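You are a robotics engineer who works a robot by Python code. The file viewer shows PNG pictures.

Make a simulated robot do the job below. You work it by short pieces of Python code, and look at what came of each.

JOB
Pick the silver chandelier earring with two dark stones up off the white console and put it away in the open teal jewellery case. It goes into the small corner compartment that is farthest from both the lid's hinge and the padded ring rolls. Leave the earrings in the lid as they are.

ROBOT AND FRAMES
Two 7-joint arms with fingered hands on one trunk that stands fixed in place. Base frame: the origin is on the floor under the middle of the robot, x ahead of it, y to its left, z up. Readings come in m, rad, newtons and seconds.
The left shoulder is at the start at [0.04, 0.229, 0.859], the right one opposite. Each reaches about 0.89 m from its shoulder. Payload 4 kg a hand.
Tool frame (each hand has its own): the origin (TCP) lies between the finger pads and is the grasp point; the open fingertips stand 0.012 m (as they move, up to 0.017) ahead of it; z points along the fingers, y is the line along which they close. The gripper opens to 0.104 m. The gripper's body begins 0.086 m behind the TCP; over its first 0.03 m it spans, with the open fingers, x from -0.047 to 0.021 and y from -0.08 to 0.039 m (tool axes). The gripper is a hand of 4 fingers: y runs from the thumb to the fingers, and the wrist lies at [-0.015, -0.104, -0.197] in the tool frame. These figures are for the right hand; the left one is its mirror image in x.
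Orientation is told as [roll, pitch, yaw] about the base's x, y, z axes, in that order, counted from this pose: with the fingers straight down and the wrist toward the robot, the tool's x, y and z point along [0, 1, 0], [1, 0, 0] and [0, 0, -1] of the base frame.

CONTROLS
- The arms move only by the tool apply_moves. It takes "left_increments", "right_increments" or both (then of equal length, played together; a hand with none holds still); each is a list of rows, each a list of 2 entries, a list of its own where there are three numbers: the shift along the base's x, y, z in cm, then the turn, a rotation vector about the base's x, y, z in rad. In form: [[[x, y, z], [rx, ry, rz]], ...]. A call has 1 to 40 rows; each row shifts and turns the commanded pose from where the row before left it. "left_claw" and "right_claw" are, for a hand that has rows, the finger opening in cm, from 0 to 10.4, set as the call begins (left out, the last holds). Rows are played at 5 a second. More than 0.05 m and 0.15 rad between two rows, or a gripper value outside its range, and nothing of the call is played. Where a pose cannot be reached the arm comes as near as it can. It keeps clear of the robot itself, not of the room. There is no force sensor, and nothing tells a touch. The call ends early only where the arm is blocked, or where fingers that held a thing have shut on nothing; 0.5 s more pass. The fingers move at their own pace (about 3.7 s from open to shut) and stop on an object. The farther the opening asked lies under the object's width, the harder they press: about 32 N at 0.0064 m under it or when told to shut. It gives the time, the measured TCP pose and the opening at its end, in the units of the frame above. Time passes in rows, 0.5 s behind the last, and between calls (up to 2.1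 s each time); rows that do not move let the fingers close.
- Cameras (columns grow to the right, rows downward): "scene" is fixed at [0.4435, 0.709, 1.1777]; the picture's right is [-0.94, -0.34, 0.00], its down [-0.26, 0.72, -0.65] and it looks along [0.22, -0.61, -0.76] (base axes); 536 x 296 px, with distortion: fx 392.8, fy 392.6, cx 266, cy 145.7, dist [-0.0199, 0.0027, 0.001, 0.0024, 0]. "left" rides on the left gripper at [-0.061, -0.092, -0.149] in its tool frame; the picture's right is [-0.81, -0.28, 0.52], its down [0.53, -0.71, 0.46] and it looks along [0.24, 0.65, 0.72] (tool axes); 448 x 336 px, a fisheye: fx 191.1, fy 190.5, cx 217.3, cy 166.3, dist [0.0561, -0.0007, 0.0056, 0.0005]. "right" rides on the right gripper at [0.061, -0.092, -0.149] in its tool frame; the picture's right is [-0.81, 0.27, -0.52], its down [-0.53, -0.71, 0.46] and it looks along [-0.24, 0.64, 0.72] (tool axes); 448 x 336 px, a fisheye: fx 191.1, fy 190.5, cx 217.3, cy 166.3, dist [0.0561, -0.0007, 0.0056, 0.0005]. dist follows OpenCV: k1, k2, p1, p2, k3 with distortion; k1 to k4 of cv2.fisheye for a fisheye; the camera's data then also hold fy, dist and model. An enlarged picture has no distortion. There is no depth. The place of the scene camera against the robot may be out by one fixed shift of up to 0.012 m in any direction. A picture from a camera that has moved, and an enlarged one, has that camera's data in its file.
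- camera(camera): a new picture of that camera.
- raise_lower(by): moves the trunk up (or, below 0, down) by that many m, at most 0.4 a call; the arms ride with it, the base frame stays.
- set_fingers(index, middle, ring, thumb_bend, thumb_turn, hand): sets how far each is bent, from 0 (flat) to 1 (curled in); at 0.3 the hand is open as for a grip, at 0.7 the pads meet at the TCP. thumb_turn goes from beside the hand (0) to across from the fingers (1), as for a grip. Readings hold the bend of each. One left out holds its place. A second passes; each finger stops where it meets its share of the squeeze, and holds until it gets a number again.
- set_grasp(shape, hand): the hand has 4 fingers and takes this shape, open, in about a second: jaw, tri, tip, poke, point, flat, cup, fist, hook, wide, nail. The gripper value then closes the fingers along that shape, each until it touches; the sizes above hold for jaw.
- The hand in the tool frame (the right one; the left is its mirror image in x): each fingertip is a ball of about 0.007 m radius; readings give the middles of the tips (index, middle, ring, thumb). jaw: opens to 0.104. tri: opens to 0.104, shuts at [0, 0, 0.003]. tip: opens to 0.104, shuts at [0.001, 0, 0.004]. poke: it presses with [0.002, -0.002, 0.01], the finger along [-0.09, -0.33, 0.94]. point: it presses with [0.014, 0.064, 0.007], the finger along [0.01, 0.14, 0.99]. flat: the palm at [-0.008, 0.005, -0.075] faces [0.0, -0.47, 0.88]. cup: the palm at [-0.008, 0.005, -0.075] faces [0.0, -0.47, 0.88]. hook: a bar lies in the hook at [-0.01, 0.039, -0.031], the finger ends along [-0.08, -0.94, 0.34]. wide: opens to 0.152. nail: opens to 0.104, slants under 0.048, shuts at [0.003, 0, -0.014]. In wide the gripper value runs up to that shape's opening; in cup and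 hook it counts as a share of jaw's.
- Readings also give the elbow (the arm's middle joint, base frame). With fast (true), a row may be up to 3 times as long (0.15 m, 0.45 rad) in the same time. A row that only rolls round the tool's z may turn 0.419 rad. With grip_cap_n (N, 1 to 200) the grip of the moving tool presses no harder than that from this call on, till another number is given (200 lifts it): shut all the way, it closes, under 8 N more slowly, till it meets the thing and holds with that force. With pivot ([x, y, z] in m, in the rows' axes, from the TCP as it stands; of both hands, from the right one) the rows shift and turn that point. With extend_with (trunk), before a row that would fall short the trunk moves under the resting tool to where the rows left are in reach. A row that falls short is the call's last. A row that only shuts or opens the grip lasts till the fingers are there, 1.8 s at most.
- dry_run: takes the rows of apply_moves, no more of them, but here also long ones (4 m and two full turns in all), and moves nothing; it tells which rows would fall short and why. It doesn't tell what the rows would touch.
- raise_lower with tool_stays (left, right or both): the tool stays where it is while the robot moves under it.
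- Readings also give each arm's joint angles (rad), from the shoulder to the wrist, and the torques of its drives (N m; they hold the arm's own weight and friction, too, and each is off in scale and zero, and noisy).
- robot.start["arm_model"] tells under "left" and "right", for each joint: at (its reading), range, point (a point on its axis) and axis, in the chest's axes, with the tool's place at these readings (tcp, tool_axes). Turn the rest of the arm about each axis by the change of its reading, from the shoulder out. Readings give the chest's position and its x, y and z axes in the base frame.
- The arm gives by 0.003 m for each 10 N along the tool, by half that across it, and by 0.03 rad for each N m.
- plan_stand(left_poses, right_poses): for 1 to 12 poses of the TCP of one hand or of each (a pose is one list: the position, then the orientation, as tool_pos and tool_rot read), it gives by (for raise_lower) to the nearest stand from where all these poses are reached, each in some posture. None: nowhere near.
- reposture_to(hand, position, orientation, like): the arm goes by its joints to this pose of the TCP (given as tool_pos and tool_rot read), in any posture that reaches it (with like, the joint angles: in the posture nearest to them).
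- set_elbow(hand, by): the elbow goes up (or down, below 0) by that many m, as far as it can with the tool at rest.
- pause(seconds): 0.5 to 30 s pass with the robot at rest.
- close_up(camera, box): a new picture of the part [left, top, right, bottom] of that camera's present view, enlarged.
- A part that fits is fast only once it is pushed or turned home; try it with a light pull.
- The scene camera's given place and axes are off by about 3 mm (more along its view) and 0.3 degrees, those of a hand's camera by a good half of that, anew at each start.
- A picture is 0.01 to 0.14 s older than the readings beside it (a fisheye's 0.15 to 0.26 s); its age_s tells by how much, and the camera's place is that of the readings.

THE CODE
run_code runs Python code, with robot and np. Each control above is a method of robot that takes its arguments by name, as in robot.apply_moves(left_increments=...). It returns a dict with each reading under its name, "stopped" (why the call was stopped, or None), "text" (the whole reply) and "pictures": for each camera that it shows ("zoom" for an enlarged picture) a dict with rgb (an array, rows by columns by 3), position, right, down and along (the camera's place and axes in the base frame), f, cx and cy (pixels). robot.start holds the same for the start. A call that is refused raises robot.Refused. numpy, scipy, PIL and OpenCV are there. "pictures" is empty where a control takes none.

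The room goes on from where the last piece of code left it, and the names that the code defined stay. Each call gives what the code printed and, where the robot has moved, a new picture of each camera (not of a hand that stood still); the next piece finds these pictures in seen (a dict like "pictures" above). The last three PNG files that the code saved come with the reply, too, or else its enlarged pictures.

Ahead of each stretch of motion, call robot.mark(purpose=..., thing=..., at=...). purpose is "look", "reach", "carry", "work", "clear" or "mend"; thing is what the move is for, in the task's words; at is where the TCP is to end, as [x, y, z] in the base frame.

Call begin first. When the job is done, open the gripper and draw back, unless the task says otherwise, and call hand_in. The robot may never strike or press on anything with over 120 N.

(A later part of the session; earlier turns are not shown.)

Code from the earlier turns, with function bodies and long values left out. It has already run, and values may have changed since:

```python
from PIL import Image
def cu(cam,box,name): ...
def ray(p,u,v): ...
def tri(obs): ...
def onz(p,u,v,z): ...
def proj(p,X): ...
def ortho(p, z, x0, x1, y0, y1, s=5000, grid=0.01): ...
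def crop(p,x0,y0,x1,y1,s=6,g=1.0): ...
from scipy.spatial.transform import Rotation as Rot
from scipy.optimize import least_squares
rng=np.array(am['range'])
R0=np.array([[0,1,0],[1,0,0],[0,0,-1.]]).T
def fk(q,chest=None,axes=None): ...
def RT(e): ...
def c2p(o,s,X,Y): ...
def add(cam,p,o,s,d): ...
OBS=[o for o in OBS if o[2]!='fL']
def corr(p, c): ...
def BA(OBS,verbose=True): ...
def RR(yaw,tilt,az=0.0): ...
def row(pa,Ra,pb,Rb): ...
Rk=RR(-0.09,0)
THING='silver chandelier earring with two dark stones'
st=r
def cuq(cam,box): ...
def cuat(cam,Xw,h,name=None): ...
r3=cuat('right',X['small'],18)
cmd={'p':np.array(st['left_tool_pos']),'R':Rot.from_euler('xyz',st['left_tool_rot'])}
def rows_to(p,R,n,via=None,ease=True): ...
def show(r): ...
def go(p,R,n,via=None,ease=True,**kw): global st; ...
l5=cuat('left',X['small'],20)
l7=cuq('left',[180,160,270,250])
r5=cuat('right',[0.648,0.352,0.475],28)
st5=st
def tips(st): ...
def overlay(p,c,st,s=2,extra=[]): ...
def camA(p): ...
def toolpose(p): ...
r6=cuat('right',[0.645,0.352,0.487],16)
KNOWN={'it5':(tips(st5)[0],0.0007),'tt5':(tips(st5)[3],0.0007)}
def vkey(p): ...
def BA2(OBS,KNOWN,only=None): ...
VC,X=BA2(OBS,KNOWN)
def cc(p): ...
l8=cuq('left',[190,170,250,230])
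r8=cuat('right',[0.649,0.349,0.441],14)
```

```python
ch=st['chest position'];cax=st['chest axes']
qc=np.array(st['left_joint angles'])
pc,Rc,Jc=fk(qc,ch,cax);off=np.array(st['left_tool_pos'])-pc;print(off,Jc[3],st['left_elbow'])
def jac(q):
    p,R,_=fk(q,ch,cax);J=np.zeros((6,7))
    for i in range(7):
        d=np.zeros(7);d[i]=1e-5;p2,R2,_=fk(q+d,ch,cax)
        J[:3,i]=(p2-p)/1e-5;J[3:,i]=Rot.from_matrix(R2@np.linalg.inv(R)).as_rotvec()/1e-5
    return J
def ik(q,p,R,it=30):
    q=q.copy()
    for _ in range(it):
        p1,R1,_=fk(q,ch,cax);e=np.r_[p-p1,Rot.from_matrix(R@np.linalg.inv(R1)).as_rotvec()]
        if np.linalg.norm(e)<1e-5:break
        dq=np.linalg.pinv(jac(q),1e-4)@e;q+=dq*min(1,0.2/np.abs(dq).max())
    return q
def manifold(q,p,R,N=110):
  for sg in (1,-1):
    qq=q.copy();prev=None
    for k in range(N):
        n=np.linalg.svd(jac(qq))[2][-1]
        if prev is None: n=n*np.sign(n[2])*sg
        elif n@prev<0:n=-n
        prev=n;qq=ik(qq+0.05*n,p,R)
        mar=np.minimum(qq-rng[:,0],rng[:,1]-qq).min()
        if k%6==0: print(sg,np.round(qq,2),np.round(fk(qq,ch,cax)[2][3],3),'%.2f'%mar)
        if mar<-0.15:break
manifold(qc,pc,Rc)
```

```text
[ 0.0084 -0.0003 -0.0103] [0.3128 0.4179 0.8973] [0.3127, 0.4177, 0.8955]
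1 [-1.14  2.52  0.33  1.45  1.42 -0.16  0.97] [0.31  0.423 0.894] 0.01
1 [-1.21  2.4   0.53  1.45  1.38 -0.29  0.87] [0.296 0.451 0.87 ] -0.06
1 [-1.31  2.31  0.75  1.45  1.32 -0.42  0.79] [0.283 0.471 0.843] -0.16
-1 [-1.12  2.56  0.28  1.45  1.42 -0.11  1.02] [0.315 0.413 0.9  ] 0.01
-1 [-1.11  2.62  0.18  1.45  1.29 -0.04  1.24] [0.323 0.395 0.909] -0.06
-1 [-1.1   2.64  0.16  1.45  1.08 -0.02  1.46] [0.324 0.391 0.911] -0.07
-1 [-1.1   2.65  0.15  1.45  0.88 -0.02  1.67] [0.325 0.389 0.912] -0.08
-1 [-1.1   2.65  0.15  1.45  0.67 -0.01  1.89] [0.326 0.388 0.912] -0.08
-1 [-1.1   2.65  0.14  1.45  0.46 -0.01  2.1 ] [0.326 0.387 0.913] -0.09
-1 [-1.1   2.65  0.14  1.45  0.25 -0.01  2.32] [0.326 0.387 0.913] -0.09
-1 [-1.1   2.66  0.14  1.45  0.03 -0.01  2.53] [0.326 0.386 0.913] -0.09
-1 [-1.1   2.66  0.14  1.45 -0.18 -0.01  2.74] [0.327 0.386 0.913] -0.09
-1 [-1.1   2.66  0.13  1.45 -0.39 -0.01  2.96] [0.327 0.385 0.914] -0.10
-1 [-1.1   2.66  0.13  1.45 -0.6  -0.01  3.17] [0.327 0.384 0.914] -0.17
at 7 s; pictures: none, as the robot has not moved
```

```python
rs=np.random.default_rng(0)
def sols(p,R,n=60):
    out=[]
    for _ in range(n):
        q=rs.uniform(rng[:,0],rng[:,1])
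        def f(q):
            p1,R1,_=fk(q,ch,cax);return np.r_[p-off-p1,0.3*Rot.from_matrix(R@np.linalg.inv(R1)).as_rotvec()]
        s=least_squares(f,q,bounds=(rng[:,0]+0.02,rng[:,1]-0.02),max_nfev=60)
        if s.cost<1e-8: out.append(s.x)
    return sorted(out,key=lambda q:(np.sign(q[5]),q[2]))
def mar(q): return np.minimum(q-rng[:,0],rng[:,1]-q).min()
S1=sols(np.array([0.651,0.352,0.47]),Rk.as_matrix()@R0)
for q in S1: print(np.round(q,2),np.round(fk(q,ch,cax)[2][3],3),'%.2f'%mar(q))
print()
S2=sols(np.array([0.765,0.317,0.445]),RR(0.7,0.1).as_matrix()@R0,40)
for q in S2: print(np.round(q,2),np.round(fk(q,ch,cax)[2][3],3),'%.2f'%mar(q))
```

```text
Traceback (most recent call last):
  File "code22", line 13, in <module>
    S1=sols(np.array([0.651,0.352,0.47]),Rk.as_matrix()@R0)
  File "code22", line 9, in sols
    s=least_squares(f,q,bounds=(rng[:,0]+0.02,rng[:,1]-0.02),max_nfev=60)
ValueError: Initial guess is outside of provided bounds
at 7 s; pictures: none, as the robot has not moved
```

```python
def sols(p,R,n=60):
    out=[]
    for _ in range(n):
        q=rs.uniform(rng[:,0]+0.03,rng[:,1]-0.03)
        def f(q):
            p1,R1,_=fk(q,ch,cax);return np.r_[p-off-p1,0.3*Rot.from_matrix(R@np.linalg.inv(R1)).as_rotvec()]
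        s=least_squares(f,q,bounds=(rng[:,0]+0.02,rng[:,1]-0.02),max_nfev=60)
        if s.cost<1e-8: out.append(s.x)
    return sorted(out,key=lambda q:(np.sign(q[5]),q[2]))
S1=sols(np.array([0.651,0.352,0.47]),Rk.as_matrix()@R0)
for q in S1: print(np.round(q,2),np.round(fk(q,ch,cax)[2][3],3),'%.2f'%mar(q))
print()
S2=sols(np.array([0.765,0.317,0.445]),RR(0.7,0.1).as_matrix()@R0,40)
for q in S2: print(np.round(q,2),np.round(fk(q,ch,cax)[2][3],3),'%.2f'%mar(q))
```

```text
[ 1.91  0.76 -2.55  1.44  1.38 -0.34  0.84] [0.295 0.454 0.863] 0.02
[ 1.75  0.88 -2.23  1.44  1.29 -0.51  0.75] [0.278 0.478 0.824] 0.33
[ 1.67  0.91 -2.1   1.44  1.25 -0.57  0.71] [0.272 0.485 0.808] 0.47
[ 1.26  0.96 -1.47  1.44  1.09 -0.82  0.55] [0.252 0.494 0.736] 1.07
[ 1.21  0.96 -1.39  1.44  1.07 -0.85  0.53] [0.25  0.494 0.727] 1.07
[ 1.02  0.92 -1.1   1.44  0.99 -0.95  0.44] [0.243 0.487 0.693] 1.05
[ 0.65  0.59 -0.3   1.44  0.64 -1.3   0.09] [0.239 0.412 0.586] 0.71
[ 0.61  0.38 -0.02  1.44  0.44 -1.41 -0.11] [0.248 0.356 0.556] 0.59
[ 0.61  0.31  0.06  1.44  0.37 -1.44 -0.18] [0.252 0.337 0.551] 0.57
[ 0.91 -0.27  0.9   1.44 -0.34 -1.45 -0.89] [0.318 0.161 0.608] 0.13
[ 1.55 -0.37  1.9   1.44 -0.9  -1.05 -1.46] [0.37  0.131 0.783] 0.03
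[ 1.9  -0.1   2.54  1.44 -1.21 -0.63 -1.77] [0.373 0.21  0.889] 0.03
[ 1.91 -0.1   2.55  1.44 -1.21 -0.63 -1.77] [0.373 0.211 0.89 ] 0.02
[ 0.61  0.33  0.04  1.44 -2.75  1.43  2.98] [0.251 0.342 0.552] 0.02
[ 0.61  0.33  0.04  1.44 -2.75  1.43  2.98] [0.251 0.342 0.552] 0.02
[ 0.61  0.31  0.06  1.44 -2.77  1.44  2.96] [0.252 0.337 0.551] 0.04
[ 0.62  0.27  0.11  1.44 -2.81  1.45  2.92] [0.255 0.326 0.549] 0.05
[ 0.62  0.25  0.14  1.44 -2.84  1.46  2.89] [0.257 0.317 0.547] 0.02
[ 0.88 -0.24  0.85  1.44  2.84  1.46  2.29] [0.314 0.168 0.6  ] 0.02
[ 1.52 -0.38  1.86  1.44  2.26  1.08  1.71] [0.369 0.128 0.775] 0.02
[ 1.54 -0.38  1.89  1.44  2.24  1.06  1.69] [0.37  0.13  0.781] 0.03
[ 1.75 -0.27  2.24  1.44  2.08  0.86  1.52] [0.376 0.161 0.842] 0.13
[ 1.8  -0.22  2.33  1.44  2.03  0.79  1.48] [0.376 0.174 0.858] 0.18

[ 1.37  0.44 -1.71  0.82  0.85 -0.99  1.44] [0.357 0.348 0.732] 0.78
[ 1.32  0.44 -1.57  0.82  0.76 -1.03  1.4 ] [0.353 0.349 0.719] 0.78
[ 1.26  0.44 -1.43  0.82  0.66 -1.06  1.35] [0.35  0.348 0.706] 0.79
[ 1.07  0.36 -0.89  0.82  0.3  -1.16  1.15] [0.339 0.33  0.66 ] 0.77
[ 0.97  0.24 -0.46  0.82 -0.02 -1.18  0.95] [0.333 0.297 0.631] 0.64
[ 1.17 -0.31  1.18  0.82 -1.28 -0.78  0.35] [0.354 0.15  0.68 ] 0.09
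[ 1.19 -0.32  1.23  0.82 -1.33 -0.76  0.34] [0.355 0.148 0.685] 0.08
[ 1.21 -0.33  1.28  0.82 -1.36 -0.74  0.33] [0.356 0.147 0.69 ] 0.08
[ 1.64  0.28 -2.54  0.82 -1.68  0.7  -1.53] [0.376 0.309 0.798] 0.02
[ 1.64  0.28 -2.54  0.82 -1.69  0.7  -1.53] [0.376 0.309 0.798] 0.03
[ 1.63  0.29 -2.53  0.82 -1.69  0.7  -1.53] [0.376 0.31  0.797] 0.04
[ 1.28  0.44 -1.47  0.82 -2.45  1.05 -1.78] [0.351 0.349 0.71 ] 0.41
[ 1.15  0.41 -1.13  0.82 -2.68  1.12 -1.9 ] [0.343 0.341 0.68 ] 0.18
[ 1.08  0.37 -0.9   0.82 -2.83  1.16 -1.99] [0.339 0.33  0.661] 0.03
[ 0.92  0.06 -0.02  0.82  2.77  1.15 -2.39] [0.332 0.25  0.618] 0.09
[ 1.64 -0.17  2.54  0.82  0.17  0.33 -2.28] [0.382 0.186 0.799] 0.02
at 7 s; pictures: none, as the robot has not moved
```

```python
HP=np.array([[0,0.018,-0.006],[0,-0.018,-0.006],[0,0.05,-0.03],[0.04,0.04,-0.04],[0,-0.05,-0.015],[-0.061,-0.092,-0.149],[0.015,-0.104,-0.197]])
def simj(qa,qb,n=11):
    for s in np.linspace(0,1,n):
        q=qa+(qb-qa)*s;p,R,J=fk(q,ch,cax);H=p+off+HP@R.T
        print('%.1f'%s,np.round(p+off,3),'minz %.3f maxx %.3f'%(H[:,2].min(),H[:,0].max()),np.round(Rot.from_matrix(R@R0.T).as_euler('xyz'),2),np.round(J[3],2))
for i in (0,1,3,5):
    print(np.round(S1[i],2));simj(qc,S1[i])
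```

```text
[ 1.91  0.76 -2.55  1.44  1.38 -0.34  0.84]
0.0 [0.648 0.354 0.469] minz 0.475 maxx 0.697 [-0.  -0.  -0.1] [0.31 0.42 0.9 ]
0.1 [0.62  0.541 0.556] minz 0.560 maxx 0.666 [ 0.11 -0.12  0.16] [0.24 0.47 0.94]
0.2 [0.539 0.676 0.591] minz 0.594 maxx 0.580 [ 0.09 -0.18  0.42] [0.16 0.52 0.95]
0.3 [0.452 0.743 0.56 ] minz 0.563 maxx 0.488 [-0.01 -0.16  0.63] [0.09 0.55 0.92]
0.4 [0.401 0.741 0.484] minz 0.489 maxx 0.433 [-0.14 -0.07  0.75] [0.05 0.57 0.87]
0.5 [0.402 0.681 0.401] minz 0.406 maxx 0.434 [-0.26  0.05  0.75] [0.05 0.57 0.81]
0.6 [0.442 0.585 0.345] minz 0.348 maxx 0.479 [-0.36  0.14  0.64] [0.08 0.57 0.75]
0.7 [0.499 0.482 0.328] minz 0.331 maxx 0.543 [-0.42  0.17  0.45] [0.14 0.55 0.73]
0.8 [0.555 0.396 0.347] minz 0.350 maxx 0.604 [-0.38  0.14  0.24] [0.21 0.53 0.74]
0.9 [0.604 0.35  0.394] minz 0.398 maxx 0.656 [-0.24  0.07  0.05] [0.26 0.49 0.79]
1.0 [0.651 0.352 0.47 ] minz 0.476 maxx 0.701 [ 0.   -0.   -0.09] [0.29 0.45 0.86]
[ 1.75  0.88 -2.23  1.44  1.29 -0.51  0.75]
0.0 [0.648 0.354 0.469] minz 0.475 maxx 0.697 [-0.  -0.  -0.1] [0.31 0.42 0.9 ]
0.1 [0.627 0.529 0.556] minz 0.560 maxx 0.673 [ 0.12 -0.11  0.13] [0.24 0.47 0.94]
0.2 [0.555 0.661 0.599] minz 0.602 maxx 0.598 [ 0.13 -0.18  0.36] [0.17 0.51 0.95]
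0.3 [0.474 0.736 0.583] minz 0.586 maxx 0.512 [ 0.06 -0.18  0.56] [0.1  0.54 0.93]
0.4 [0.419 0.75  0.523] minz 0.527 maxx 0.454 [-0.04 -0.11  0.69] [0.06 0.56 0.88]
0.5 [0.409 0.712 0.447] minz 0.453 maxx 0.444 [-0.15 -0.01  0.71] [0.05 0.57 0.83]
0.6 [0.44  0.636 0.387] minz 0.391 maxx 0.478 [-0.24  0.08  0.63] [0.07 0.57 0.77]
0.7 [0.494 0.541 0.36 ] minz 0.363 maxx 0.537 [-0.3   0.12  0.48] [0.12 0.56 0.74]
0.8 [0.553 0.451 0.369] minz 0.372 maxx 0.601 [-0.3   0.11  0.28] [0.18 0.54 0.74]
0.9 [0.605 0.384 0.407] minz 0.412 maxx 0.656 [-0.2   0.06  0.08] [0.23 0.51 0.77]
1.0 [0.651 0.352 0.47 ] minz 0.476 maxx 0.701 [-0.    0.   -0.09] [0.28 0.48 0.82]
[ 1.26  0.96 -1.47  1.44  1.09 -0.82  0.55]
0.0 [0.648 0.354 0.469] minz 0.475 maxx 0.697 [-0.  -0.  -0.1] [0.31 0.42 0.9 ]
0.1 [0.636 0.503 0.547] minz 0.551 maxx 0.683 [ 0.13 -0.1   0.08] [0.25 0.46 0.94]
0.2 [0.585 0.622 0.594] minz 0.597 maxx 0.630 [ 0.18 -0.16  0.26] [0.19 0.5  0.95]
0.3 [0.52  0.701 0.598] minz 0.601 maxx 0.562 [ 0.16 -0.17  0.42] [0.13 0.54 0.93]
0.4 [0.467 0.736 0.565] minz 0.568 maxx 0.507 [ 0.11 -0.14  0.54] [0.08 0.56 0.9 ]
0.5 [0.442 0.729 0.51 ] minz 0.514 maxx 0.482 [ 0.04 -0.08  0.59] [0.06 0.57 0.85]
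0.6 [0.451 0.685 0.454] minz 0.459 maxx 0.493 [-0.04 -0.    0.56] [0.06 0.57 0.79]
0.7 [0.49  0.613 0.415] minz 0.420 maxx 0.534 [-0.1   0.05  0.46] [0.09 0.57 0.75]
0.8 [0.544 0.526 0.405] minz 0.409 maxx 0.592 [-0.13  0.06  0.3 ] [0.14 0.55 0.72]
0.9 [0.601 0.436 0.424] minz 0.430 maxx 0.652 [-0.1   0.04  0.11] [0.19 0.53 0.72]
1.0 [0.651 0.352 0.47 ] minz 0.476 maxx 0.701 [ 0.   -0.   -0.09] [0.25 0.49 0.74]
[ 1.02  0.92 -1.1   1.44  0.99 -0.95  0.44]
0.0 [0.648 0.354 0.469] minz 0.475 maxx 0.697 [-0.  -0.  -0.1] [0.31 0.42 0.9 ]
0.1 [0.638 0.493 0.541] minz 0.545 maxx 0.686 [ 0.13 -0.09  0.06] [0.26 0.46 0.93]
0.2 [0.595 0.605 0.586] minz 0.589 maxx 0.640 [ 0.19 -0.15  0.22] [0.2  0.5  0.94]
0.3 [0.537 0.683 0.594] minz 0.597 maxx 0.581 [ 0.19 -0.16  0.37] [0.14 0.54 0.92]
0.4 [0.487 0.722 0.568] minz 0.572 maxx 0.529 [ 0.15 -0.14  0.48] [0.09 0.56 0.89]
0.5 [0.46  0.722 0.521] minz 0.525 maxx 0.502 [ 0.1  -0.09  0.53] [0.07 0.57 0.84]
0.6 [0.463 0.688 0.469] minz 0.475 maxx 0.506 [ 0.03 -0.02  0.52] [0.07 0.57 0.79]
0.7 [0.494 0.625 0.43 ] minz 0.435 maxx 0.540 [-0.03  0.03  0.43] [0.09 0.57 0.74]
0.8 [0.544 0.542 0.414] minz 0.420 maxx 0.593 [-0.07  0.05  0.29] [0.13 0.55 0.7 ]
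0.9 [0.6   0.448 0.428] minz 0.434 maxx 0.651 [-0.06  0.04  0.11] [0.18 0.52 0.69]
1.0 [0.651 0.352 0.47 ] minz 0.476 maxx 0.701 [-0.    0.   -0.09] [0.24 0.49 0.69]
at 7 s; pictures: none, as the robot has not moved
```

```python
cmd={'p':np.array(st['left_tool_pos']),'R':Rot.from_euler('xyz',st['left_tool_rot'])}
def chain(way):
    rows=[];pa,Ra=cmd['p'],cmd['R']
    for p,R in way:
        rows.append([[float(a) for a in x] for x in row(pa,Ra,p,R)]);pa,Ra=np.array(p),R
    return rows
tail=[([0.651,0.352,0.48],Rk),([0.651,0.352,0.418],Rk),([0.66,0.35,0.48],Rk),([0.765,0.317,0.48],RR(0.7,0.1)),([0.765,0.317,0.435],RR(0.7,0.1))]
import time;t0=time.time()
for x in (0.47,0.44,0.41):
  for y in (0.40,0.46,0.52):
    for z in (0.50,0.56,0.63):
        r=robot.dry_run(left_increments=chain([([x,y,z],Rk)]+tail))
        print(x,y,z,r['text'].split('\n')[0][:130])
print(time.time()-t0)
```

```text
0.47 0.4 0.5 left hand would fall short: row 3, 4, 5, 6 (row 3: joint 1, 2 at its end (1 is at the shoulder); short by 0.053 m and 0.0 rad; ano
0.47 0.4 0.56 left hand would fall short: row 3, 4, 5, 6 (row 3: joint 1, 2 at its end (1 is at the shoulder); short by 0.052 m and 0.0 rad; ano
0.47 0.4 0.63 left hand would fall short: row 3, 4, 5, 6 (row 3: joint 1, 2 at its end (1 is at the shoulder); short by 0.052 m and 0.0 rad; ano
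0.47 0.46 0.5 left hand would fall short: row 3, 4, 5, 6 (row 3: joint 1, 2 at its end (1 is at the shoulder); short by 0.052 m and 0.0 rad; ano
0.47 0.46 0.56 left hand would fall short: row 3, 4, 5, 6 (row 3: joint 1, 2 at its end (1 is at the shoulder); short by 0.052 m and 0.0 rad; ano
0.47 0.46 0.63 left hand would fall short: row 3, 4, 5, 6 (row 3: joint 1, 2 at its end (1 is at the shoulder); short by 0.052 m and 0.0 rad; ano
0.47 0.52 0.5 left hand would fall short: row 3, 4, 5, 6 (row 3: joint 1, 2 at its end (1 is at the shoulder); short by 0.052 m and 0.0 rad; ano
0.47 0.52 0.56 left hand would fall short: row 3, 4, 5, 6 (row 3: joint 1, 2 at its end (1 is at the shoulder); short by 0.052 m and 0.0 rad; ano
0.47 0.52 0.63 left hand would fall short: row 3, 4, 5, 6 (row 3: joint 1, 2 at its end (1 is at the shoulder); short by 0.052 m and 0.0 rad; ano
0.44 0.4 0.5 left hand would fall short: row 3, 4, 5, 6 (row 3: joint 1, 2 at its end (1 is at the shoulder); short by 0.052 m and 0.0 rad; ano
0.44 0.4 0.56 every row is in reach
0.44 0.4 0.63 left hand would fall short: row 3, 4, 5, 6 (row 3: joint 1, 2 at its end (1 is at the shoulder); short by 0.052 m and 0.0 rad; ano
0.44 0.46 0.5 left hand would fall short: row 3, 4, 5, 6 (row 3: joint 1, 2 at its end (1 is at the shoulder); short by 0.052 m and 0.0 rad; ano
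0.44 0.46 0.56 left hand would fall short: row 3, 4, 5, 6 (row 3: joint 1, 2 at its end (1 is at the shoulder); short by 0.052 m and 0.0 rad; ano
0.44 0.46 0.63 left hand would fall short: row 3, 4, 5, 6 (row 3: joint 1, 2 at its end (1 is at the shoulder); short by 0.052 m and 0.0 rad; ano
0.44 0.52 0.5 left hand would fall short: row 3, 4, 5, 6 (row 3: joint 1, 2 at its end (1 is at the shoulder); short by 0.052 m and 0.0 rad; ano
0.44 0.52 0.56 left hand would fall short: row 3, 4, 5, 6 (row 3: joint 1, 2 at its end (1 is at the shoulder); short by 0.052 m and 0.0 rad; ano
0.44 0.52 0.63 left hand would fall short: row 3, 4, 5, 6 (row 3: joint 1, 2 at its end (1 is at the shoulder); short by 0.05 m and 0.0 rad; anot
0.41 0.4 0.5 every row is in reach
0.41 0.4 0.56 left hand would fall short: row 3, 4, 5, 6 (row 3: joint 1, 2 at its end (1 is at the shoulder); short by 0.052 m and 0.0 rad; ano
0.41 0.4 0.63 left hand would fall short: row 3, 4, 5, 6 (row 3: joint 1, 2 at its end (1 is at the shoulder); short by 0.052 m and 0.0 rad; ano
0.41 0.46 0.5 every row is in reach
0.41 0.46 0.56 left hand would fall short: row 3, 4, 5, 6 (row 3: joint 1, 2 at its end (1 is at the shoulder); short by 0.052 m and 0.0 rad; ano
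0.41 0.46 0.63 left hand would fall short: row 3, 4, 5, 6 (row 3: joint 1, 2 at its end (1 is at the shoulder); short by 0.05 m and 0.0 rad; anot
0.41 0.52 0.5 left hand would fall short: row 3, 4, 5, 6 (row 3: joint 1, 2 at its end (1 is at the shoulder); short by 0.052 m and 0.0 rad; ano
0.41 0.52 0.56 left hand would fall short: row 3, 4, 5, 6 (row 3: joint 1, 2 at its end (1 is at the shoulder); short by 0.05 m and 0.0 rad; anot
0.41 0.52 0.63 left hand would fall short: row 3, 4, 5, 6 (row 3: joint 1, 2 at its end (1 is at the shoulder); short by 0.05 m and 0.0 rad; anot
8.407643556594849
at 7 s; pictures: scene
```

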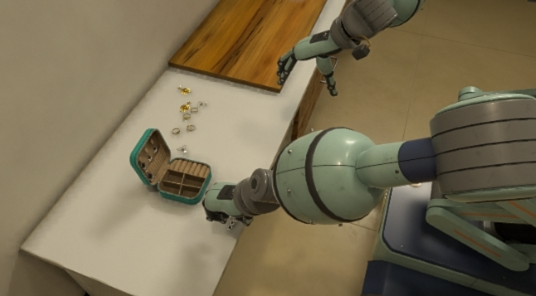

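```python
def test_via(v):
    sv=dict(cmd)
    a=rows_to(v,Rk,10,via=[0.60,0.37,0.52]);cmd['p']=np.array(v);cmd['R']=Rk
    b=rows_to([0.651,0.352,0.45],Rk,12,via=[0.64,0.355,0.53]);cmd['p']=np.array([0.651,0.352,0.45])
    c=chain(tail[1:]);cmd.update(sv)
    return robot.dry_run(left_increments=a+b+c)['text'].split('\n')[0][:90]
for x in (0.48,0.46,0.44,0.42):
  for y in (0.33,0.37,0.41):
    for z in (0.49,0.53):
        print(x,y,z,test_via([x,y,z]))
```

```text
0.48 0.33 0.49 left hand would fall short: row 20, 21, 22, 23, 24, 25, 26 (row 20: joint 1, 2 at its end 
0.48 0.33 0.53 left hand would fall short: row 20, 21, 22, 23, 24, 25, 26 (row 20: joint 1, 2 at its end 
0.48 0.37 0.49 left hand would fall short: row 20, 21, 22, 23, 24, 25, 26 (row 20: joint 1, 2 at its end 
0.48 0.37 0.53 left hand would fall short: row 20, 21, 22, 23, 24, 25, 26 (row 20: joint 1, 2 at its end 
0.48 0.41 0.49 left hand would fall short: row 20, 21, 22, 23, 24, 25, 26 (row 20: joint 1, 2 at its end 
0.48 0.41 0.53 left hand would fall short: row 20, 21, 22, 23, 24, 25, 26 (row 20: joint 1, 2 at its end 
0.46 0.33 0.49 left hand would fall short: row 20, 21, 22, 23, 24, 25, 26 (row 20: joint 1, 2 at its end 
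0.46 0.33 0.53 left hand would fall short: row 20, 21, 22, 23, 24, 25, 26 (row 20: joint 1, 2 at its end 
0.46 0.37 0.49 left hand would fall short: row 20, 21, 22, 23, 24, 25, 26 (row 20: joint 1, 2 at its end 
0.46 0.37 0.53 left hand would fall short: row 20, 21, 22, 23, 24, 25, 26 (row 20: joint 1, 2 at its end 
0.46 0.41 0.49 left hand would fall short: row 20, 21, 22, 23, 24, 25, 26 (row 20: joint 1, 2 at its end 
0.46 0.41 0.53 left hand would fall short: row 20, 21, 22, 23, 24, 25, 26 (row 20: joint 1, 2 at its end 
0.44 0.33 0.49 left hand would fall short: row 20, 21, 22, 23, 24, 25, 26 (row 20: joint 1, 2 at its end 
0.44 0.33 0.53 left hand would fall short: row 20, 21, 22, 23, 24, 25, 26 (row 20: joint 1, 2 at its end 
0.44 0.37 0.49 left hand would fall short: row 20, 21, 22, 23, 24, 25, 26 (row 20: joint 1, 2 at its end 
0.44 0.37 0.53 left hand would fall short: row 20, 21, 22, 23, 24, 25, 26 (row 20: joint 1, 2 at its end 
0.44 0.41 0.49 left hand would fall short: row 20, 21, 22, 23, 24, 25, 26 (row 20: joint 1, 2 at its end 
0.44 0.41 0.53 left hand would fall short: row 20, 21, 22, 23, 24, 25, 26 (row 20: joint 1, 2 at its end 
0.42 0.33 0.49 left hand would fall short: row 20, 21, 22, 23, 24, 25, 26 (row 20: joint 1, 2 at its end 
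0.42 0.33 0.53 left hand would fall short: row 20, 21, 22, 23, 24, 25, 26 (row 20: joint 1, 2 at its end 
0.42 0.37 0.49 left hand would fall short: row 20, 21, 22, 23, 24, 25, 26 (row 20: joint 1, 2 at its end 
0.42 0.37 0.53 left hand would fall short: row 20, 21, 22, 23, 24, 25, 26 (row 20: joint 1, 2 at its end 
0.42 0.41 0.49 left hand would fall short: row 20, 21, 22, 23, 24, 25, 26 (row 20: joint 1, 2 at its end 
0.42 0.41 0.53 left hand would fall short: row 20, 21, 22, 23, 24, 25, 26 (row 20: joint 1, 2 at its end
at 7 s; pictures: scene
```

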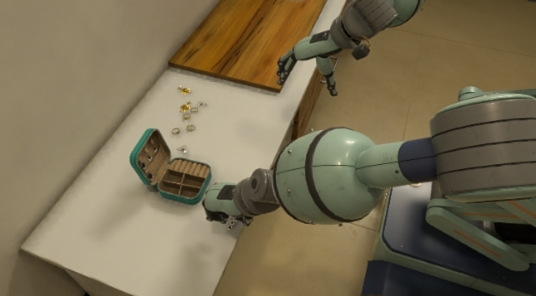

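```python
def track(q,pa,pb,R,n=15):
    for s in np.linspace(0,1,n)[1:]: q=ik(q,pa+(pb-pa)*s-off,R)
    return q
Rm=Rk.as_matrix()@R0
pe=np.array([0.645,0.352,0.51])
ends=[ik(S1[i],pe-off,Rm) for i in (3,5,6)];ends.append(ik((S1[5]+S1[6])/2,pe-off,Rm))
res=[]
for x in (0.54,0.50,0.47,0.44):
  for y in (0.33,0.38,0.43):
    for z in (0.50,0.55,0.6):
        v=np.array([x,y,z]);qv=track(qc,cmd['p'],v,Rm)
        for j,qe in enumerate(ends):
            Pp=np.array([fk(qv+(qe-qv)*s,ch,cax)[0]+off for s in np.linspace(0,1,15)])
            L=np.linalg.norm(np.diff(Pp,axis=0),axis=1).sum()+np.linalg.norm(v-cmd['p'])
            d=(pe-v)/np.linalg.norm(pe-v);dev=np.linalg.norm(np.cross(Pp-v,d),axis=1).max()
            res.append((L,x,y,z,j,dev,Pp[:,2].min(),np.round(qv,2)))
res.sort(key=lambda a:a[0])
for a in res[:14]: print(np.round(a[:7],3),a[7])
print(np.round(ends,2))
```

```text
[0.528 0.44  0.38  0.5   0.    0.088 0.454] [-0.45  1.8   0.    2.21  0.83 -0.64  1.06]
[0.531 0.44  0.38  0.5   1.    0.099 0.467] [-0.45  1.8   0.    2.21  0.83 -0.64  1.06]
[0.539 0.44  0.43  0.5   3.    0.092 0.479] [-0.26  1.9  -0.28  2.11  0.91 -0.42  0.99]
[0.542 0.44  0.43  0.5   1.    0.085 0.465] [-0.26  1.9  -0.28  2.11  0.91 -0.42  0.99]
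[0.542 0.44  0.38  0.5   3.    0.112 0.479] [-0.45  1.8   0.    2.21  0.83 -0.64  1.06]
[0.543 0.44  0.43  0.5   2.    0.103 0.493] [-0.26  1.9  -0.28  2.11  0.91 -0.42  0.99]
[0.547 0.44  0.43  0.5   0.    0.079 0.452] [-0.26  1.9  -0.28  2.11  0.91 -0.42  0.99]
[0.554 0.47  0.43  0.5   3.    0.109 0.471] [-0.48  1.95 -0.07  2.02  0.96 -0.39  1.  ]
[0.556 0.44  0.38  0.55  1.    0.107 0.489] [-0.23  1.97 -0.16  2.25  0.98 -0.57  1.06]
[0.558 0.44  0.38  0.55  0.    0.101 0.477] [-0.23  1.97 -0.16  2.25  0.98 -0.57  1.06]
[0.558 0.44  0.38  0.55  3.    0.114 0.5  ] [-0.23  1.97 -0.16  2.25  0.98 -0.57  1.06]
[0.559 0.47  0.43  0.5   1.    0.1   0.461] [-0.48  1.95 -0.07  2.02  0.96 -0.39  1.  ]
[0.561 0.47  0.43  0.5   2.    0.122 0.481] [-0.48  1.95 -0.07  2.02  0.96 -0.39  1.  ]
[0.564 0.44  0.38  0.5   2.    0.129 0.489] [-0.45  1.8   0.    2.21  0.83 -0.64  1.06]
[[ 1.32  1.   -1.45  1.51  1.12 -0.9   0.54]
 [ 1.07  0.96 -1.08  1.51  1.02 -1.03  0.45]
 [ 0.69  0.61 -0.28  1.51  0.66 -1.39  0.12]
 [ 0.83  0.83 -0.66  1.51  0.87 -1.21  0.31]]
at 7 s; pictures: none, as the robot has not moved
```

```python
v=[0.46,0.42,0.525]
print(robot.dry_run(left_increments=rows_to(v,Rk,9))['text'])
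robot.mark(purpose='mend',thing=THING,at=v)
go(v,Rk,9);print([l for l in st['text'].split('\n') if 'reach' in l])
qv=np.array(st['left_joint angles']);pe=np.array([0.645,0.352,0.515]);qe=ik(ends[1],pe-off,Rm)
simj(qv,qe)
```

```text
every row is in reach
left fingertips at the last pose, as now bent (base frame): [[0.476, 0.416, 0.54], [0.455, 0.429, 0.573], [0.453, 0.445, 0.581], [0.44, 0.42, 0.541]]
stopped None
time_s 9.6
left_tool_pos [0.4569, 0.4195, 0.524]
left_tool_rot [0.007, -0.015, -0.08]
left_opening 0.02
left_bend [0.72, 0.93, 0.95, 0.5, 1.0]
left_fingertips [[-0.0031, 0.018, -0.0141], [0.0086, -0.0048, -0.0468], [0.0259, -0.0063, -0.0549], [-0.0018, -0.0178, -0.015]]
left_joint angles [-0.267, 1.847, -0.162, 2.117, 0.969, -0.532, 0.925]
left_joint torques [9.2, 11.05, 9.47, 0.37, -0.09, 0.64, -0.17]
left_elbow [0.0949, 0.5628, 0.8774]
chest position [0.0107, 0.0003, 0.8009]
[]
0.0 [0.459 0.42  0.521] minz 0.526 maxx 0.508 [ 0.01 -0.03 -0.08] [0.09 0.56 0.88]
0.1 [0.469 0.451 0.52 ] minz 0.525 maxx 0.517 [ 0.01 -0.06  0.  ] [0.08 0.57 0.85]
0.2 [0.478 0.473 0.515] minz 0.519 maxx 0.525 [-0.   -0.07  0.07] [0.07 0.57 0.82]
0.3 [0.488 0.485 0.505] minz 0.510 maxx 0.536 [-0.02 -0.07  0.12] [0.07 0.57 0.8 ]
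0.4 [0.502 0.486 0.495] minz 0.499 maxx 0.549 [-0.05 -0.06  0.14] [0.08 0.57 0.77]
0.5 [0.52  0.478 0.485] minz 0.490 maxx 0.568 [-0.06 -0.05  0.15] [0.09 0.57 0.74]
0.6 [0.542 0.462 0.479] minz 0.484 maxx 0.590 [-0.08 -0.04  0.13] [0.11 0.56 0.72]
0.7 [0.566 0.439 0.477] minz 0.483 maxx 0.615 [-0.08 -0.02  0.09] [0.14 0.55 0.71]
0.8 [0.592 0.412 0.483] minz 0.488 maxx 0.642 [-0.07 -0.01  0.04] [0.17 0.53 0.7 ]
0.9 [0.619 0.382 0.495] minz 0.501 maxx 0.669 [-0.04 -0.01 -0.02] [0.21 0.51 0.7 ]
1.0 [0.645 0.352 0.515] minz 0.521 maxx 0.695 [-0.    0.   -0.09] [0.24 0.5  0.71]
at 10 s; pictures: scene, left
```

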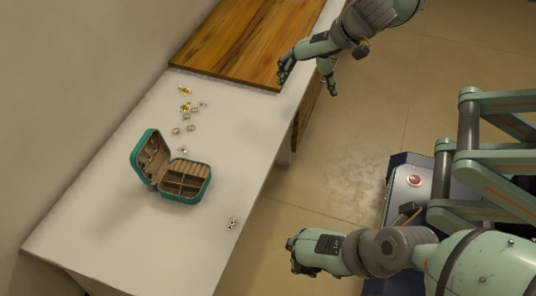

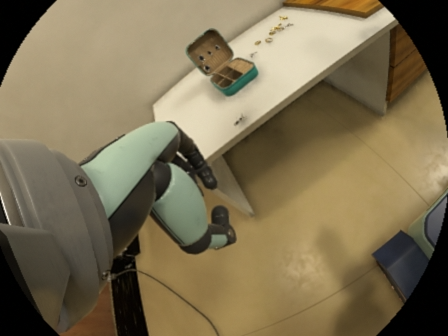

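```python
pe=np.array([0.649,0.353,0.50]);qe=ik(ends[1],pe-off,Rm)
robot.mark(purpose='reach',thing=THING,at=[float(a) for a in pe])
st=robot.reposture_to(hand='left',position=[float(a) for a in pe],orientation=[0,0,-0.08],like=[float(a) for a in qe]);show(st)
cmd={'p':pe.copy(),'R':RR(-0.08,0)}
print(robot.dry_run(left_increments=chain(tail))['text'])
st7=st
l9=cuq('left',[185,155,275,245]);Image.fromarray(crop(l9,0,0,448,448,2,0.7)).save('a.png')
r9=cuat('right',[0.648,0.352,0.485],28);Image.fromarray(crop(r9,0,0,448,448,2,0.7)).save('b.png')
```

```text
stopped None
time_s 13.5
left_tool_pos [0.6491, 0.3531, 0.4994]
left_tool_rot [0.002, 0.003, -0.076]
left_opening 0.02
left_bend [0.72, 0.93, 0.95, 0.5, 1.0]
left_fingertips [[-0.0031, 0.018, -0.0141], [0.0086, -0.0048, -0.0468], [0.0259, -0.0063, -0.0549], [-0.0018, -0.0178, -0.015]]
left_joint angles [1.026, 0.932, -1.037, 1.489, 0.977, -1.019, 0.457]
left_joint torques [19.73, 4.99, 10.4, 3.17, -0.12, 1.02, -0.01]
left_elbow [0.2431, 0.488, 0.6952]
chest position [0.011, 0.0003, 0.8011]
every row is in reach
left fingertips at the last pose, as now bent (base frame): [[0.779, 0.326, 0.45], [0.751, 0.321, 0.481], [0.738, 0.332, 0.488], [0.751, 0.304, 0.449]]
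at 13 s; pictures: scene, left, a.png, b.png
```

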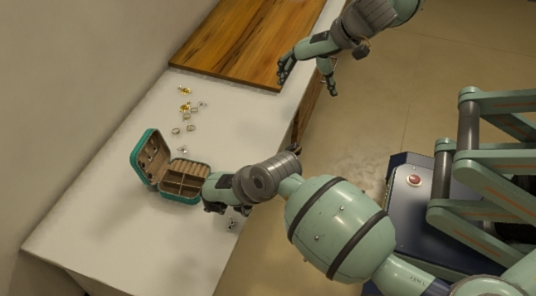

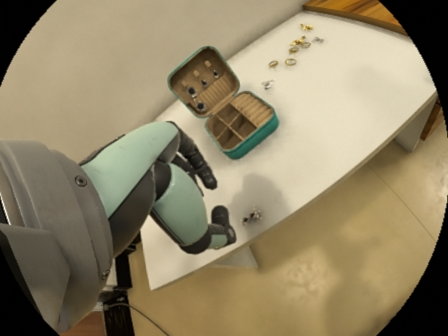

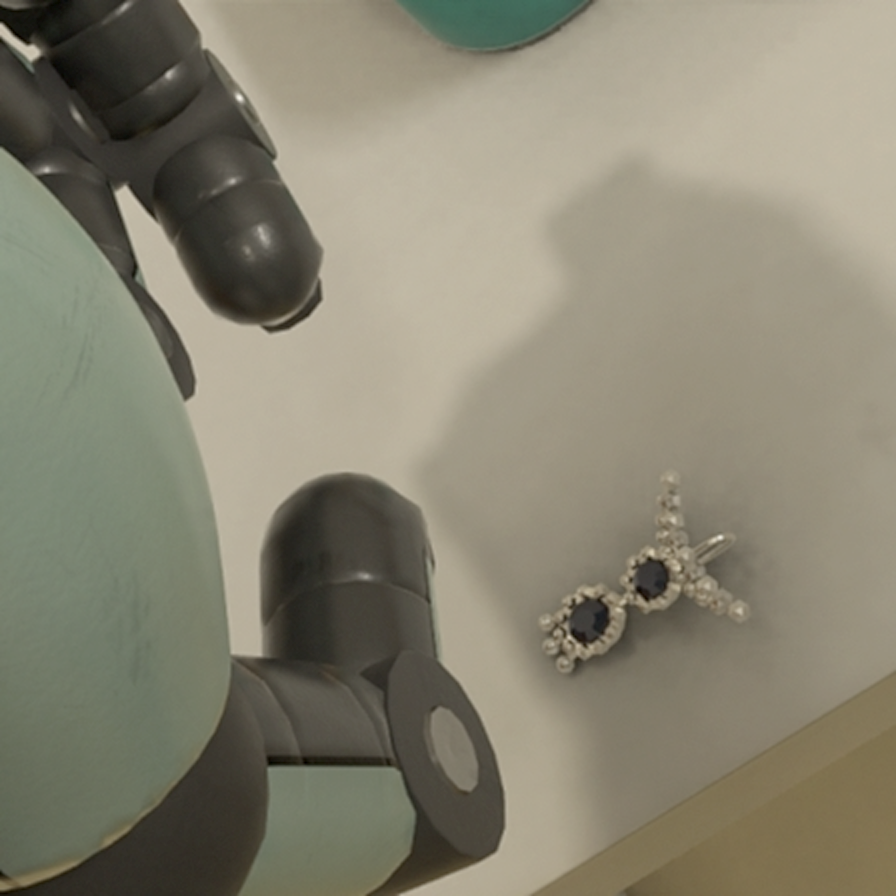

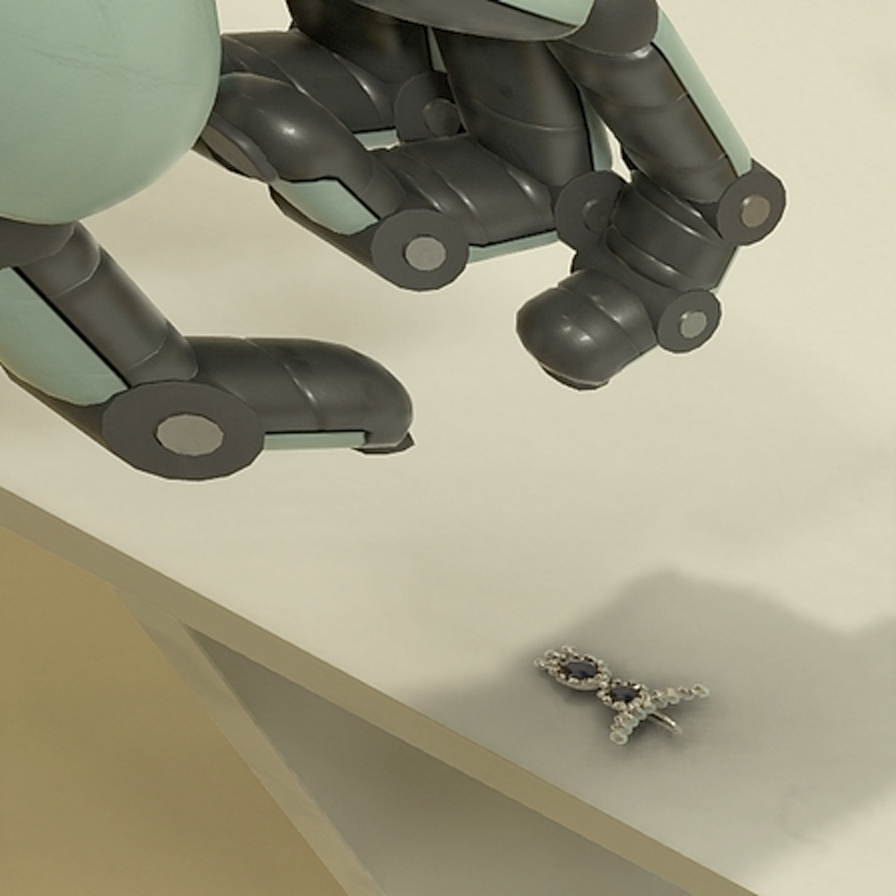

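```python
def same(pa,pb,u,v):  # same camera-fixed direction in another zoom
    return ((u-pa['cx'])/pa['f']*pb['f']+pb['cx'],(v-pa['cy'])/pa['f']*pb['f']+pb['cy'])
HAND=dict(tpin=(501,698),ipin=(292,57),it=(308,212),tt=(392,508))
def addhand(p,tag):
    for k,(a,b) in HAND.items(): OBS.append(('l',p,k+tag,*same(l7,p,*c2p((0,0),2,a,b))))
addhand(l9,'7')
add('l',l9,(0,0),2,dict(wf=(670,480),wn=(739,610),small=(651,579),big=(589,621),df=(547,622),dm=(551,646),dn=(565,664),cb=(685,555)))
add('r',r9,(0,0),2,dict(tpin7=(190,434),ipin7=(692,323),it7=(568,339),tt7=(341,393)))
l10=cuat('left',X['cross'],34);Image.fromarray(crop(l10,0,0,448,448,2,0.7)).save('a.png')
KNOWN={'it7':(tips(st7)[0],0.0007),'tt7':(tips(st7)[3],0.0007)}
VC,X=BA2(OBS,KNOWN)
print('mid tips',(X['it7']+X['tt7'])/2,'waist',(X['big']+X['small'])/2)
```

```text
cost 17.421294307600665 93
l [0.341  0.3904 0.9044] [-0.0012 -0.0001 -0.0032  0.      0.0007 -0.001 ]
l [0.341  0.3916 0.8464] [-0.0006 -0.0011 -0.0015  0.0002  0.0005 -0.0004]
l [0.549  0.3031 0.6244] [-0.002  -0.0023 -0.0007 -0.0003 -0.0002  0.0006]
l [0.5533 0.298  0.6492] [-0.0015 -0.0007 -0.0016 -0.0001 -0.0012 -0.0004]
r [0.4901 0.1253 0.7509] [ 0.0005 -0.0007  0.0021 -0.0045  0.0036  0.0017]
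r [0.4904 0.1252 0.7513] [-0.0003 -0.0002  0.0022 -0.0055  0.0026  0.0008]
r [0.491  0.1262 0.8107] [-0.0004  0.0004  0.0021 -0.005   0.003  -0.0003]
s [0.4435 0.709  1.1777] [ 0.003   0.0019  0.002  -0.0004  0.0008  0.0004]
big [0.6505 0.3559 0.4315] [0.0012 0.0009 0.0022]
cb [0.649  0.3394 0.4352] [0.0012 0.0008 0.0022]
cross [0.7881 0.305  0.4542] [0.0019 0.0008 0.0022]
dH [0.8333 0.3108 0.4541] [0.0021 0.0009 0.0023]
dL [0.7798 0.3323 0.4541] [0.0018 0.0009 0.0022]
dR [0.7961 0.2771 0.4542] [0.0019 0.0008 0.0022]
df [0.6539 0.3616 0.4303] [0.0012 0.0009 0.0022]
dm [0.6511 0.3626 0.4297] [0.0012 0.0009 0.0022]
dn [0.6479 0.362  0.4297] [0.0012 0.0009 0.0022]
ipin5 [0.6804 0.344  0.4908] [0.0015 0.001  0.002 ]
ipin7 [0.6842 0.3427 0.5155] [0.001  0.0008 0.0011]
it5 [0.6627 0.3503 0.4899] [0.0014 0.001  0.0021]
it7 [0.6664 0.3489 0.5137] [0.0006 0.0005 0.0006]
rH [0.8365 0.2775 0.4546] [0.0022 0.0009 0.0023]
small [0.6496 0.3452 0.4339] [0.0012 0.0009 0.0022]
tpin5 [0.6059 0.351  0.4951] [0.0012 0.0011 0.0021]
tpin7 [0.6087 0.3478 0.5198] [0.0008 0.0009 0.0012]
tt5 [0.629  0.3552 0.489 ] [0.0013 0.0011 0.0021]
tt7 [0.6316 0.3524 0.5141] [0.0005 0.0005 0.0006]
wf [0.6582 0.3358 0.4371] [0.0013 0.0008 0.0021]
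wn [0.6393 0.3369 0.4349] [0.0012 0.0008 0.0021]
mid tips [0.649  0.3506 0.5139] waist [0.6501 0.3505 0.4327]
at 13 s; pictures: a.png
```

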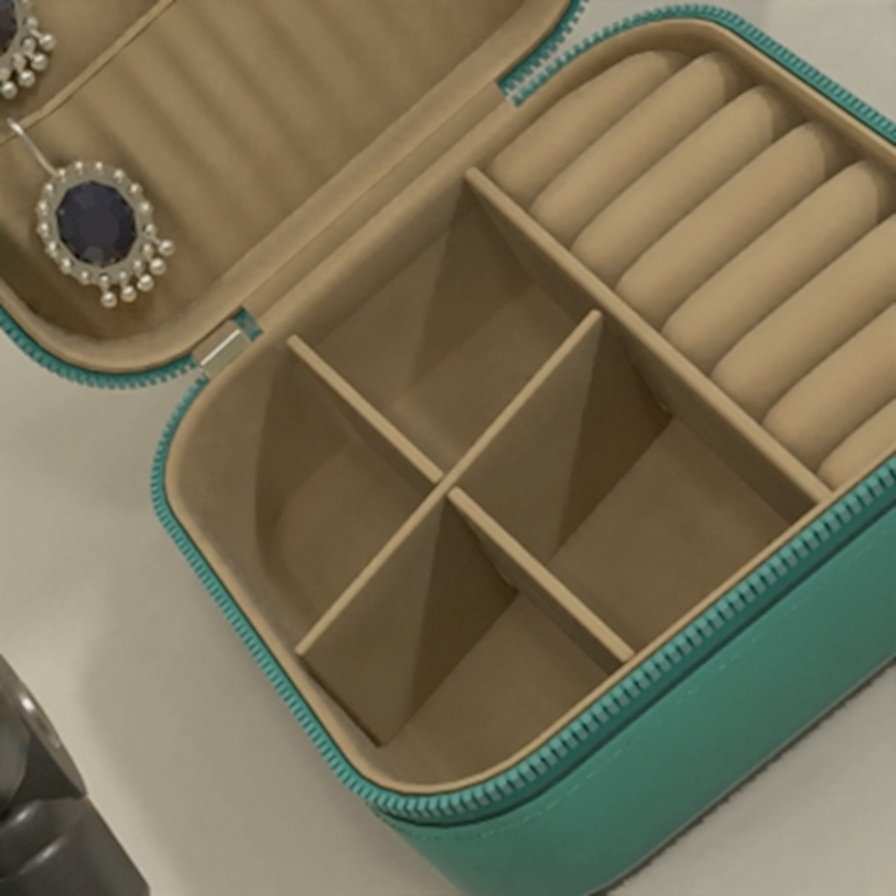

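```python
add('l',l10,(0,0),2,dict(dL=(301,652),cross=(445,484),dH=(292,339),dR=(597,315),rH=(470,172)))
robot.mark(purpose='reach',thing=THING,at=[0.650,0.3537,0.4225])
go(cmd['p']+[0.001,0.0006,-0.069],cmd['R'],8)
st8=st
l11=cuq('left',[190,170,250,230]);Image.fromarray(crop(l11,0,0,448,448,2,0.7)).save('a.png')
r11=cuat('right',[0.646,0.349,0.445],22);Image.fromarray(crop(r11,0,0,448,448,2,0.7)).save('b.png')
print(tips(st))
```

```text
stopped None
time_s 15.9
left_tool_pos [0.6502, 0.3536, 0.4301]
left_tool_rot [0.0, 0.003, -0.076]
left_opening 0.02
left_bend [0.72, 0.93, 0.95, 0.5, 1.0]
left_fingertips [[-0.0031, 0.018, -0.0141], [0.0086, -0.0048, -0.0468], [0.0259, -0.0063, -0.0549], [-0.0018, -0.0178, -0.015]]
left_joint angles [0.929, 0.883, -1.051, 1.391, 0.92, -0.887, 0.445]
left_joint torques [20.34, 5.34, 9.92, 2.7, -0.14, 0.91, -0.12]
left_elbow [0.2405, 0.4813, 0.6693]
chest position [0.011, 0.0003, 0.801]
[[0.668  0.3491 0.4441]
 [0.6462 0.3625 0.4769]
 [0.646  0.3799 0.485 ]
 [0.6324 0.3532 0.4452]]
at 16 s; pictures: scene, left, a.png, b.png
```

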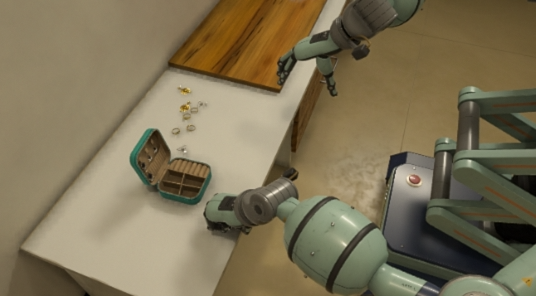

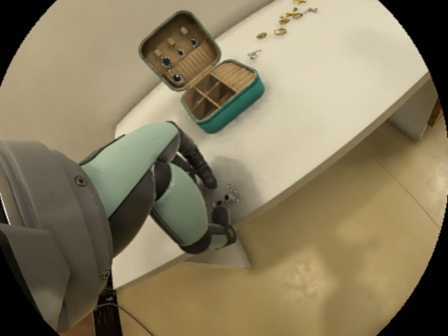

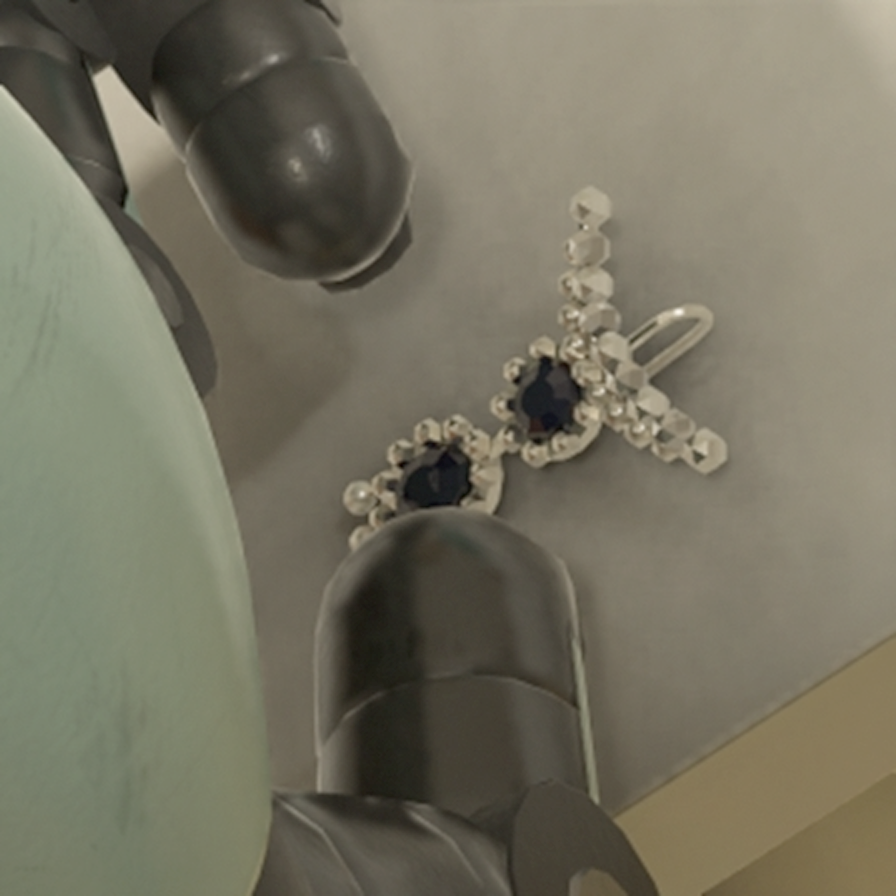

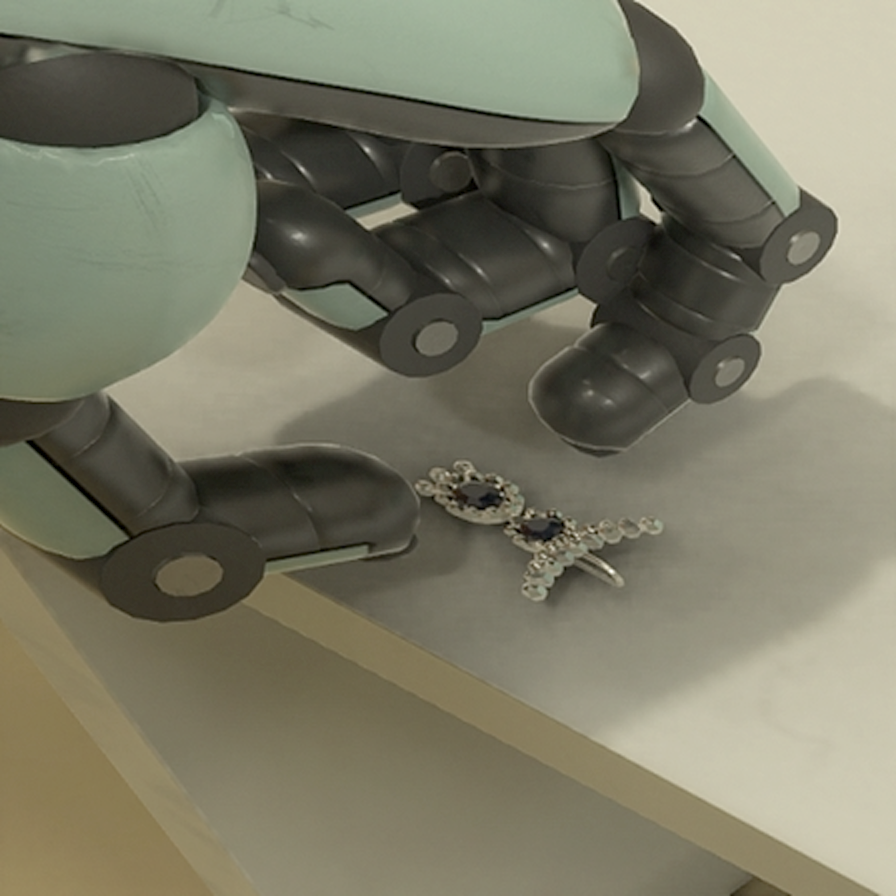

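```python
addhand(l11,'8')
add('l',l11,(0,0),2,dict(wf=(591,207),wn=(706,451),small=(548,398),big=(437,478),df=(361,497),cb=(610,351),hook=(707,314)))
add('r',r11,(0,0),2,dict(tpin8=(189,574),ipin8=(730,371),it8=(592,398),tt8=(337,499),wf=(652,525),wn=(534,592),small=(543,528),big=(478,497),df=(463,467),dm=(440,475),dn=(426,488),hook=(620,582)))
KNOWN={'it8':(tips(st8)[0],0.0007),'tt8':(tips(st8)[3],0.0007)}
VC,X=BA2(OBS,KNOWN)
print('mid tips',(X['it8']+X['tt8'])/2,'waist',(X['big']+X['small'])/2)
print('nail idx',tri([(cc(l11),*c2p((0,0),2,411,243)),(cc(r11),*c2p((0,0),2,606,456))]))
```

```text
cost 25.017765737543733 121
l [0.341  0.3904 0.9044] [-0.0005 -0.0003 -0.0032 -0.0001  0.0007 -0.001 ]
l [0.341  0.3916 0.8464] [ 0.0002 -0.0013 -0.0013 -0.0001  0.0006 -0.0005]
l [0.549  0.3031 0.6244] [-0.0009 -0.0026  0.0002 -0.0001 -0.0001  0.0001]
l [0.5533 0.298  0.6492] [-0.0008 -0.0013 -0.0012 -0.0005  0.0005  0.0009]
l [0.5547 0.3011 0.581 ] [ 0.0008 -0.0017 -0.0023 -0.001   0.0014 -0.0007]
r [0.4901 0.1253 0.7509] [ 0.0003 -0.0006  0.0029 -0.0042  0.0051  0.0009]
r [0.4902 0.1252 0.751 ] [ 0.0001 -0.0005  0.0029 -0.0041  0.0052  0.0008]
r [0.4904 0.1252 0.7513] [-0.0002  0.0002  0.003  -0.0057  0.0044 -0.0001]
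r [0.491  0.1262 0.8107] [-0.0004  0.0009  0.0028 -0.0051  0.0048 -0.0012]
s [0.4435 0.709  1.1777] [ 0.0029  0.002   0.002  -0.0004  0.0008  0.0009]
big [0.6513 0.355  0.4299] [0.0007 0.0007 0.001 ]
cb [0.6497 0.3386 0.4336] [0.0007 0.0007 0.001 ]
cross [0.7891 0.3041 0.4527] [0.0011 0.0007 0.0011]
dH [0.8343 0.31   0.4527] [0.0013 0.0008 0.0012]
dL [0.7808 0.3315 0.4526] [0.0011 0.0007 0.0011]
dR [0.797  0.2762 0.4527] [0.0012 0.0007 0.0012]
df [0.6547 0.3608 0.4287] [0.0007 0.0007 0.001 ]
dm [0.6518 0.3618 0.4281] [0.0007 0.0007 0.001 ]
dn [0.6487 0.3612 0.4279] [0.0007 0.0007 0.001 ]
hook [0.6496 0.3324 0.4309] [0.0009 0.0008 0.0013]
ipin5 [0.6811 0.3431 0.4894] [0.001  0.0009 0.0012]
ipin7 [0.6839 0.3415 0.5155] [0.0019 0.001  0.0021]
ipin8 [0.6852 0.3432 0.4459] [0.001  0.0008 0.0013]
it5 [0.6633 0.3494 0.4885] [0.001  0.0009 0.0013]
it7 [0.6657 0.3473 0.5143] [0.0018 0.0012 0.0023]
it8 [0.6678 0.3496 0.4444] [0.0005 0.0005 0.0006]
rH [0.8375 0.2766 0.4532] [0.0013 0.0008 0.0013]
small [0.6503 0.3444 0.4323] [0.0007 0.0007 0.001 ]
tpin5 [0.6065 0.3502 0.4937] [0.0008 0.001  0.0015]
tpin7 [0.6089 0.3467 0.5195] [0.0013 0.0013 0.0024]
tpin8 [0.6098 0.3485 0.4501] [0.0009 0.001  0.0017]
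tt5 [0.6296 0.3544 0.4875] [0.0009 0.001  0.0014]
tt7 [0.6321 0.3516 0.5134] [0.0015 0.0013 0.0024]
tt8 [0.6323 0.3529 0.445 ] [0.0005 0.0005 0.0006]
wf [0.659  0.335  0.4353] [0.0007 0.0006 0.001 ]
wn [0.64   0.3361 0.4332] [0.0007 0.0006 0.001 ]
mid tips [0.6501 0.3513 0.4447] waist [0.6508 0.3497 0.4311]
nail idx (array([0.6657, 0.348 , 0.4348]), array([0.0002, 0.0002]))
at 16 s; pictures: none, as the robot has not moved
```

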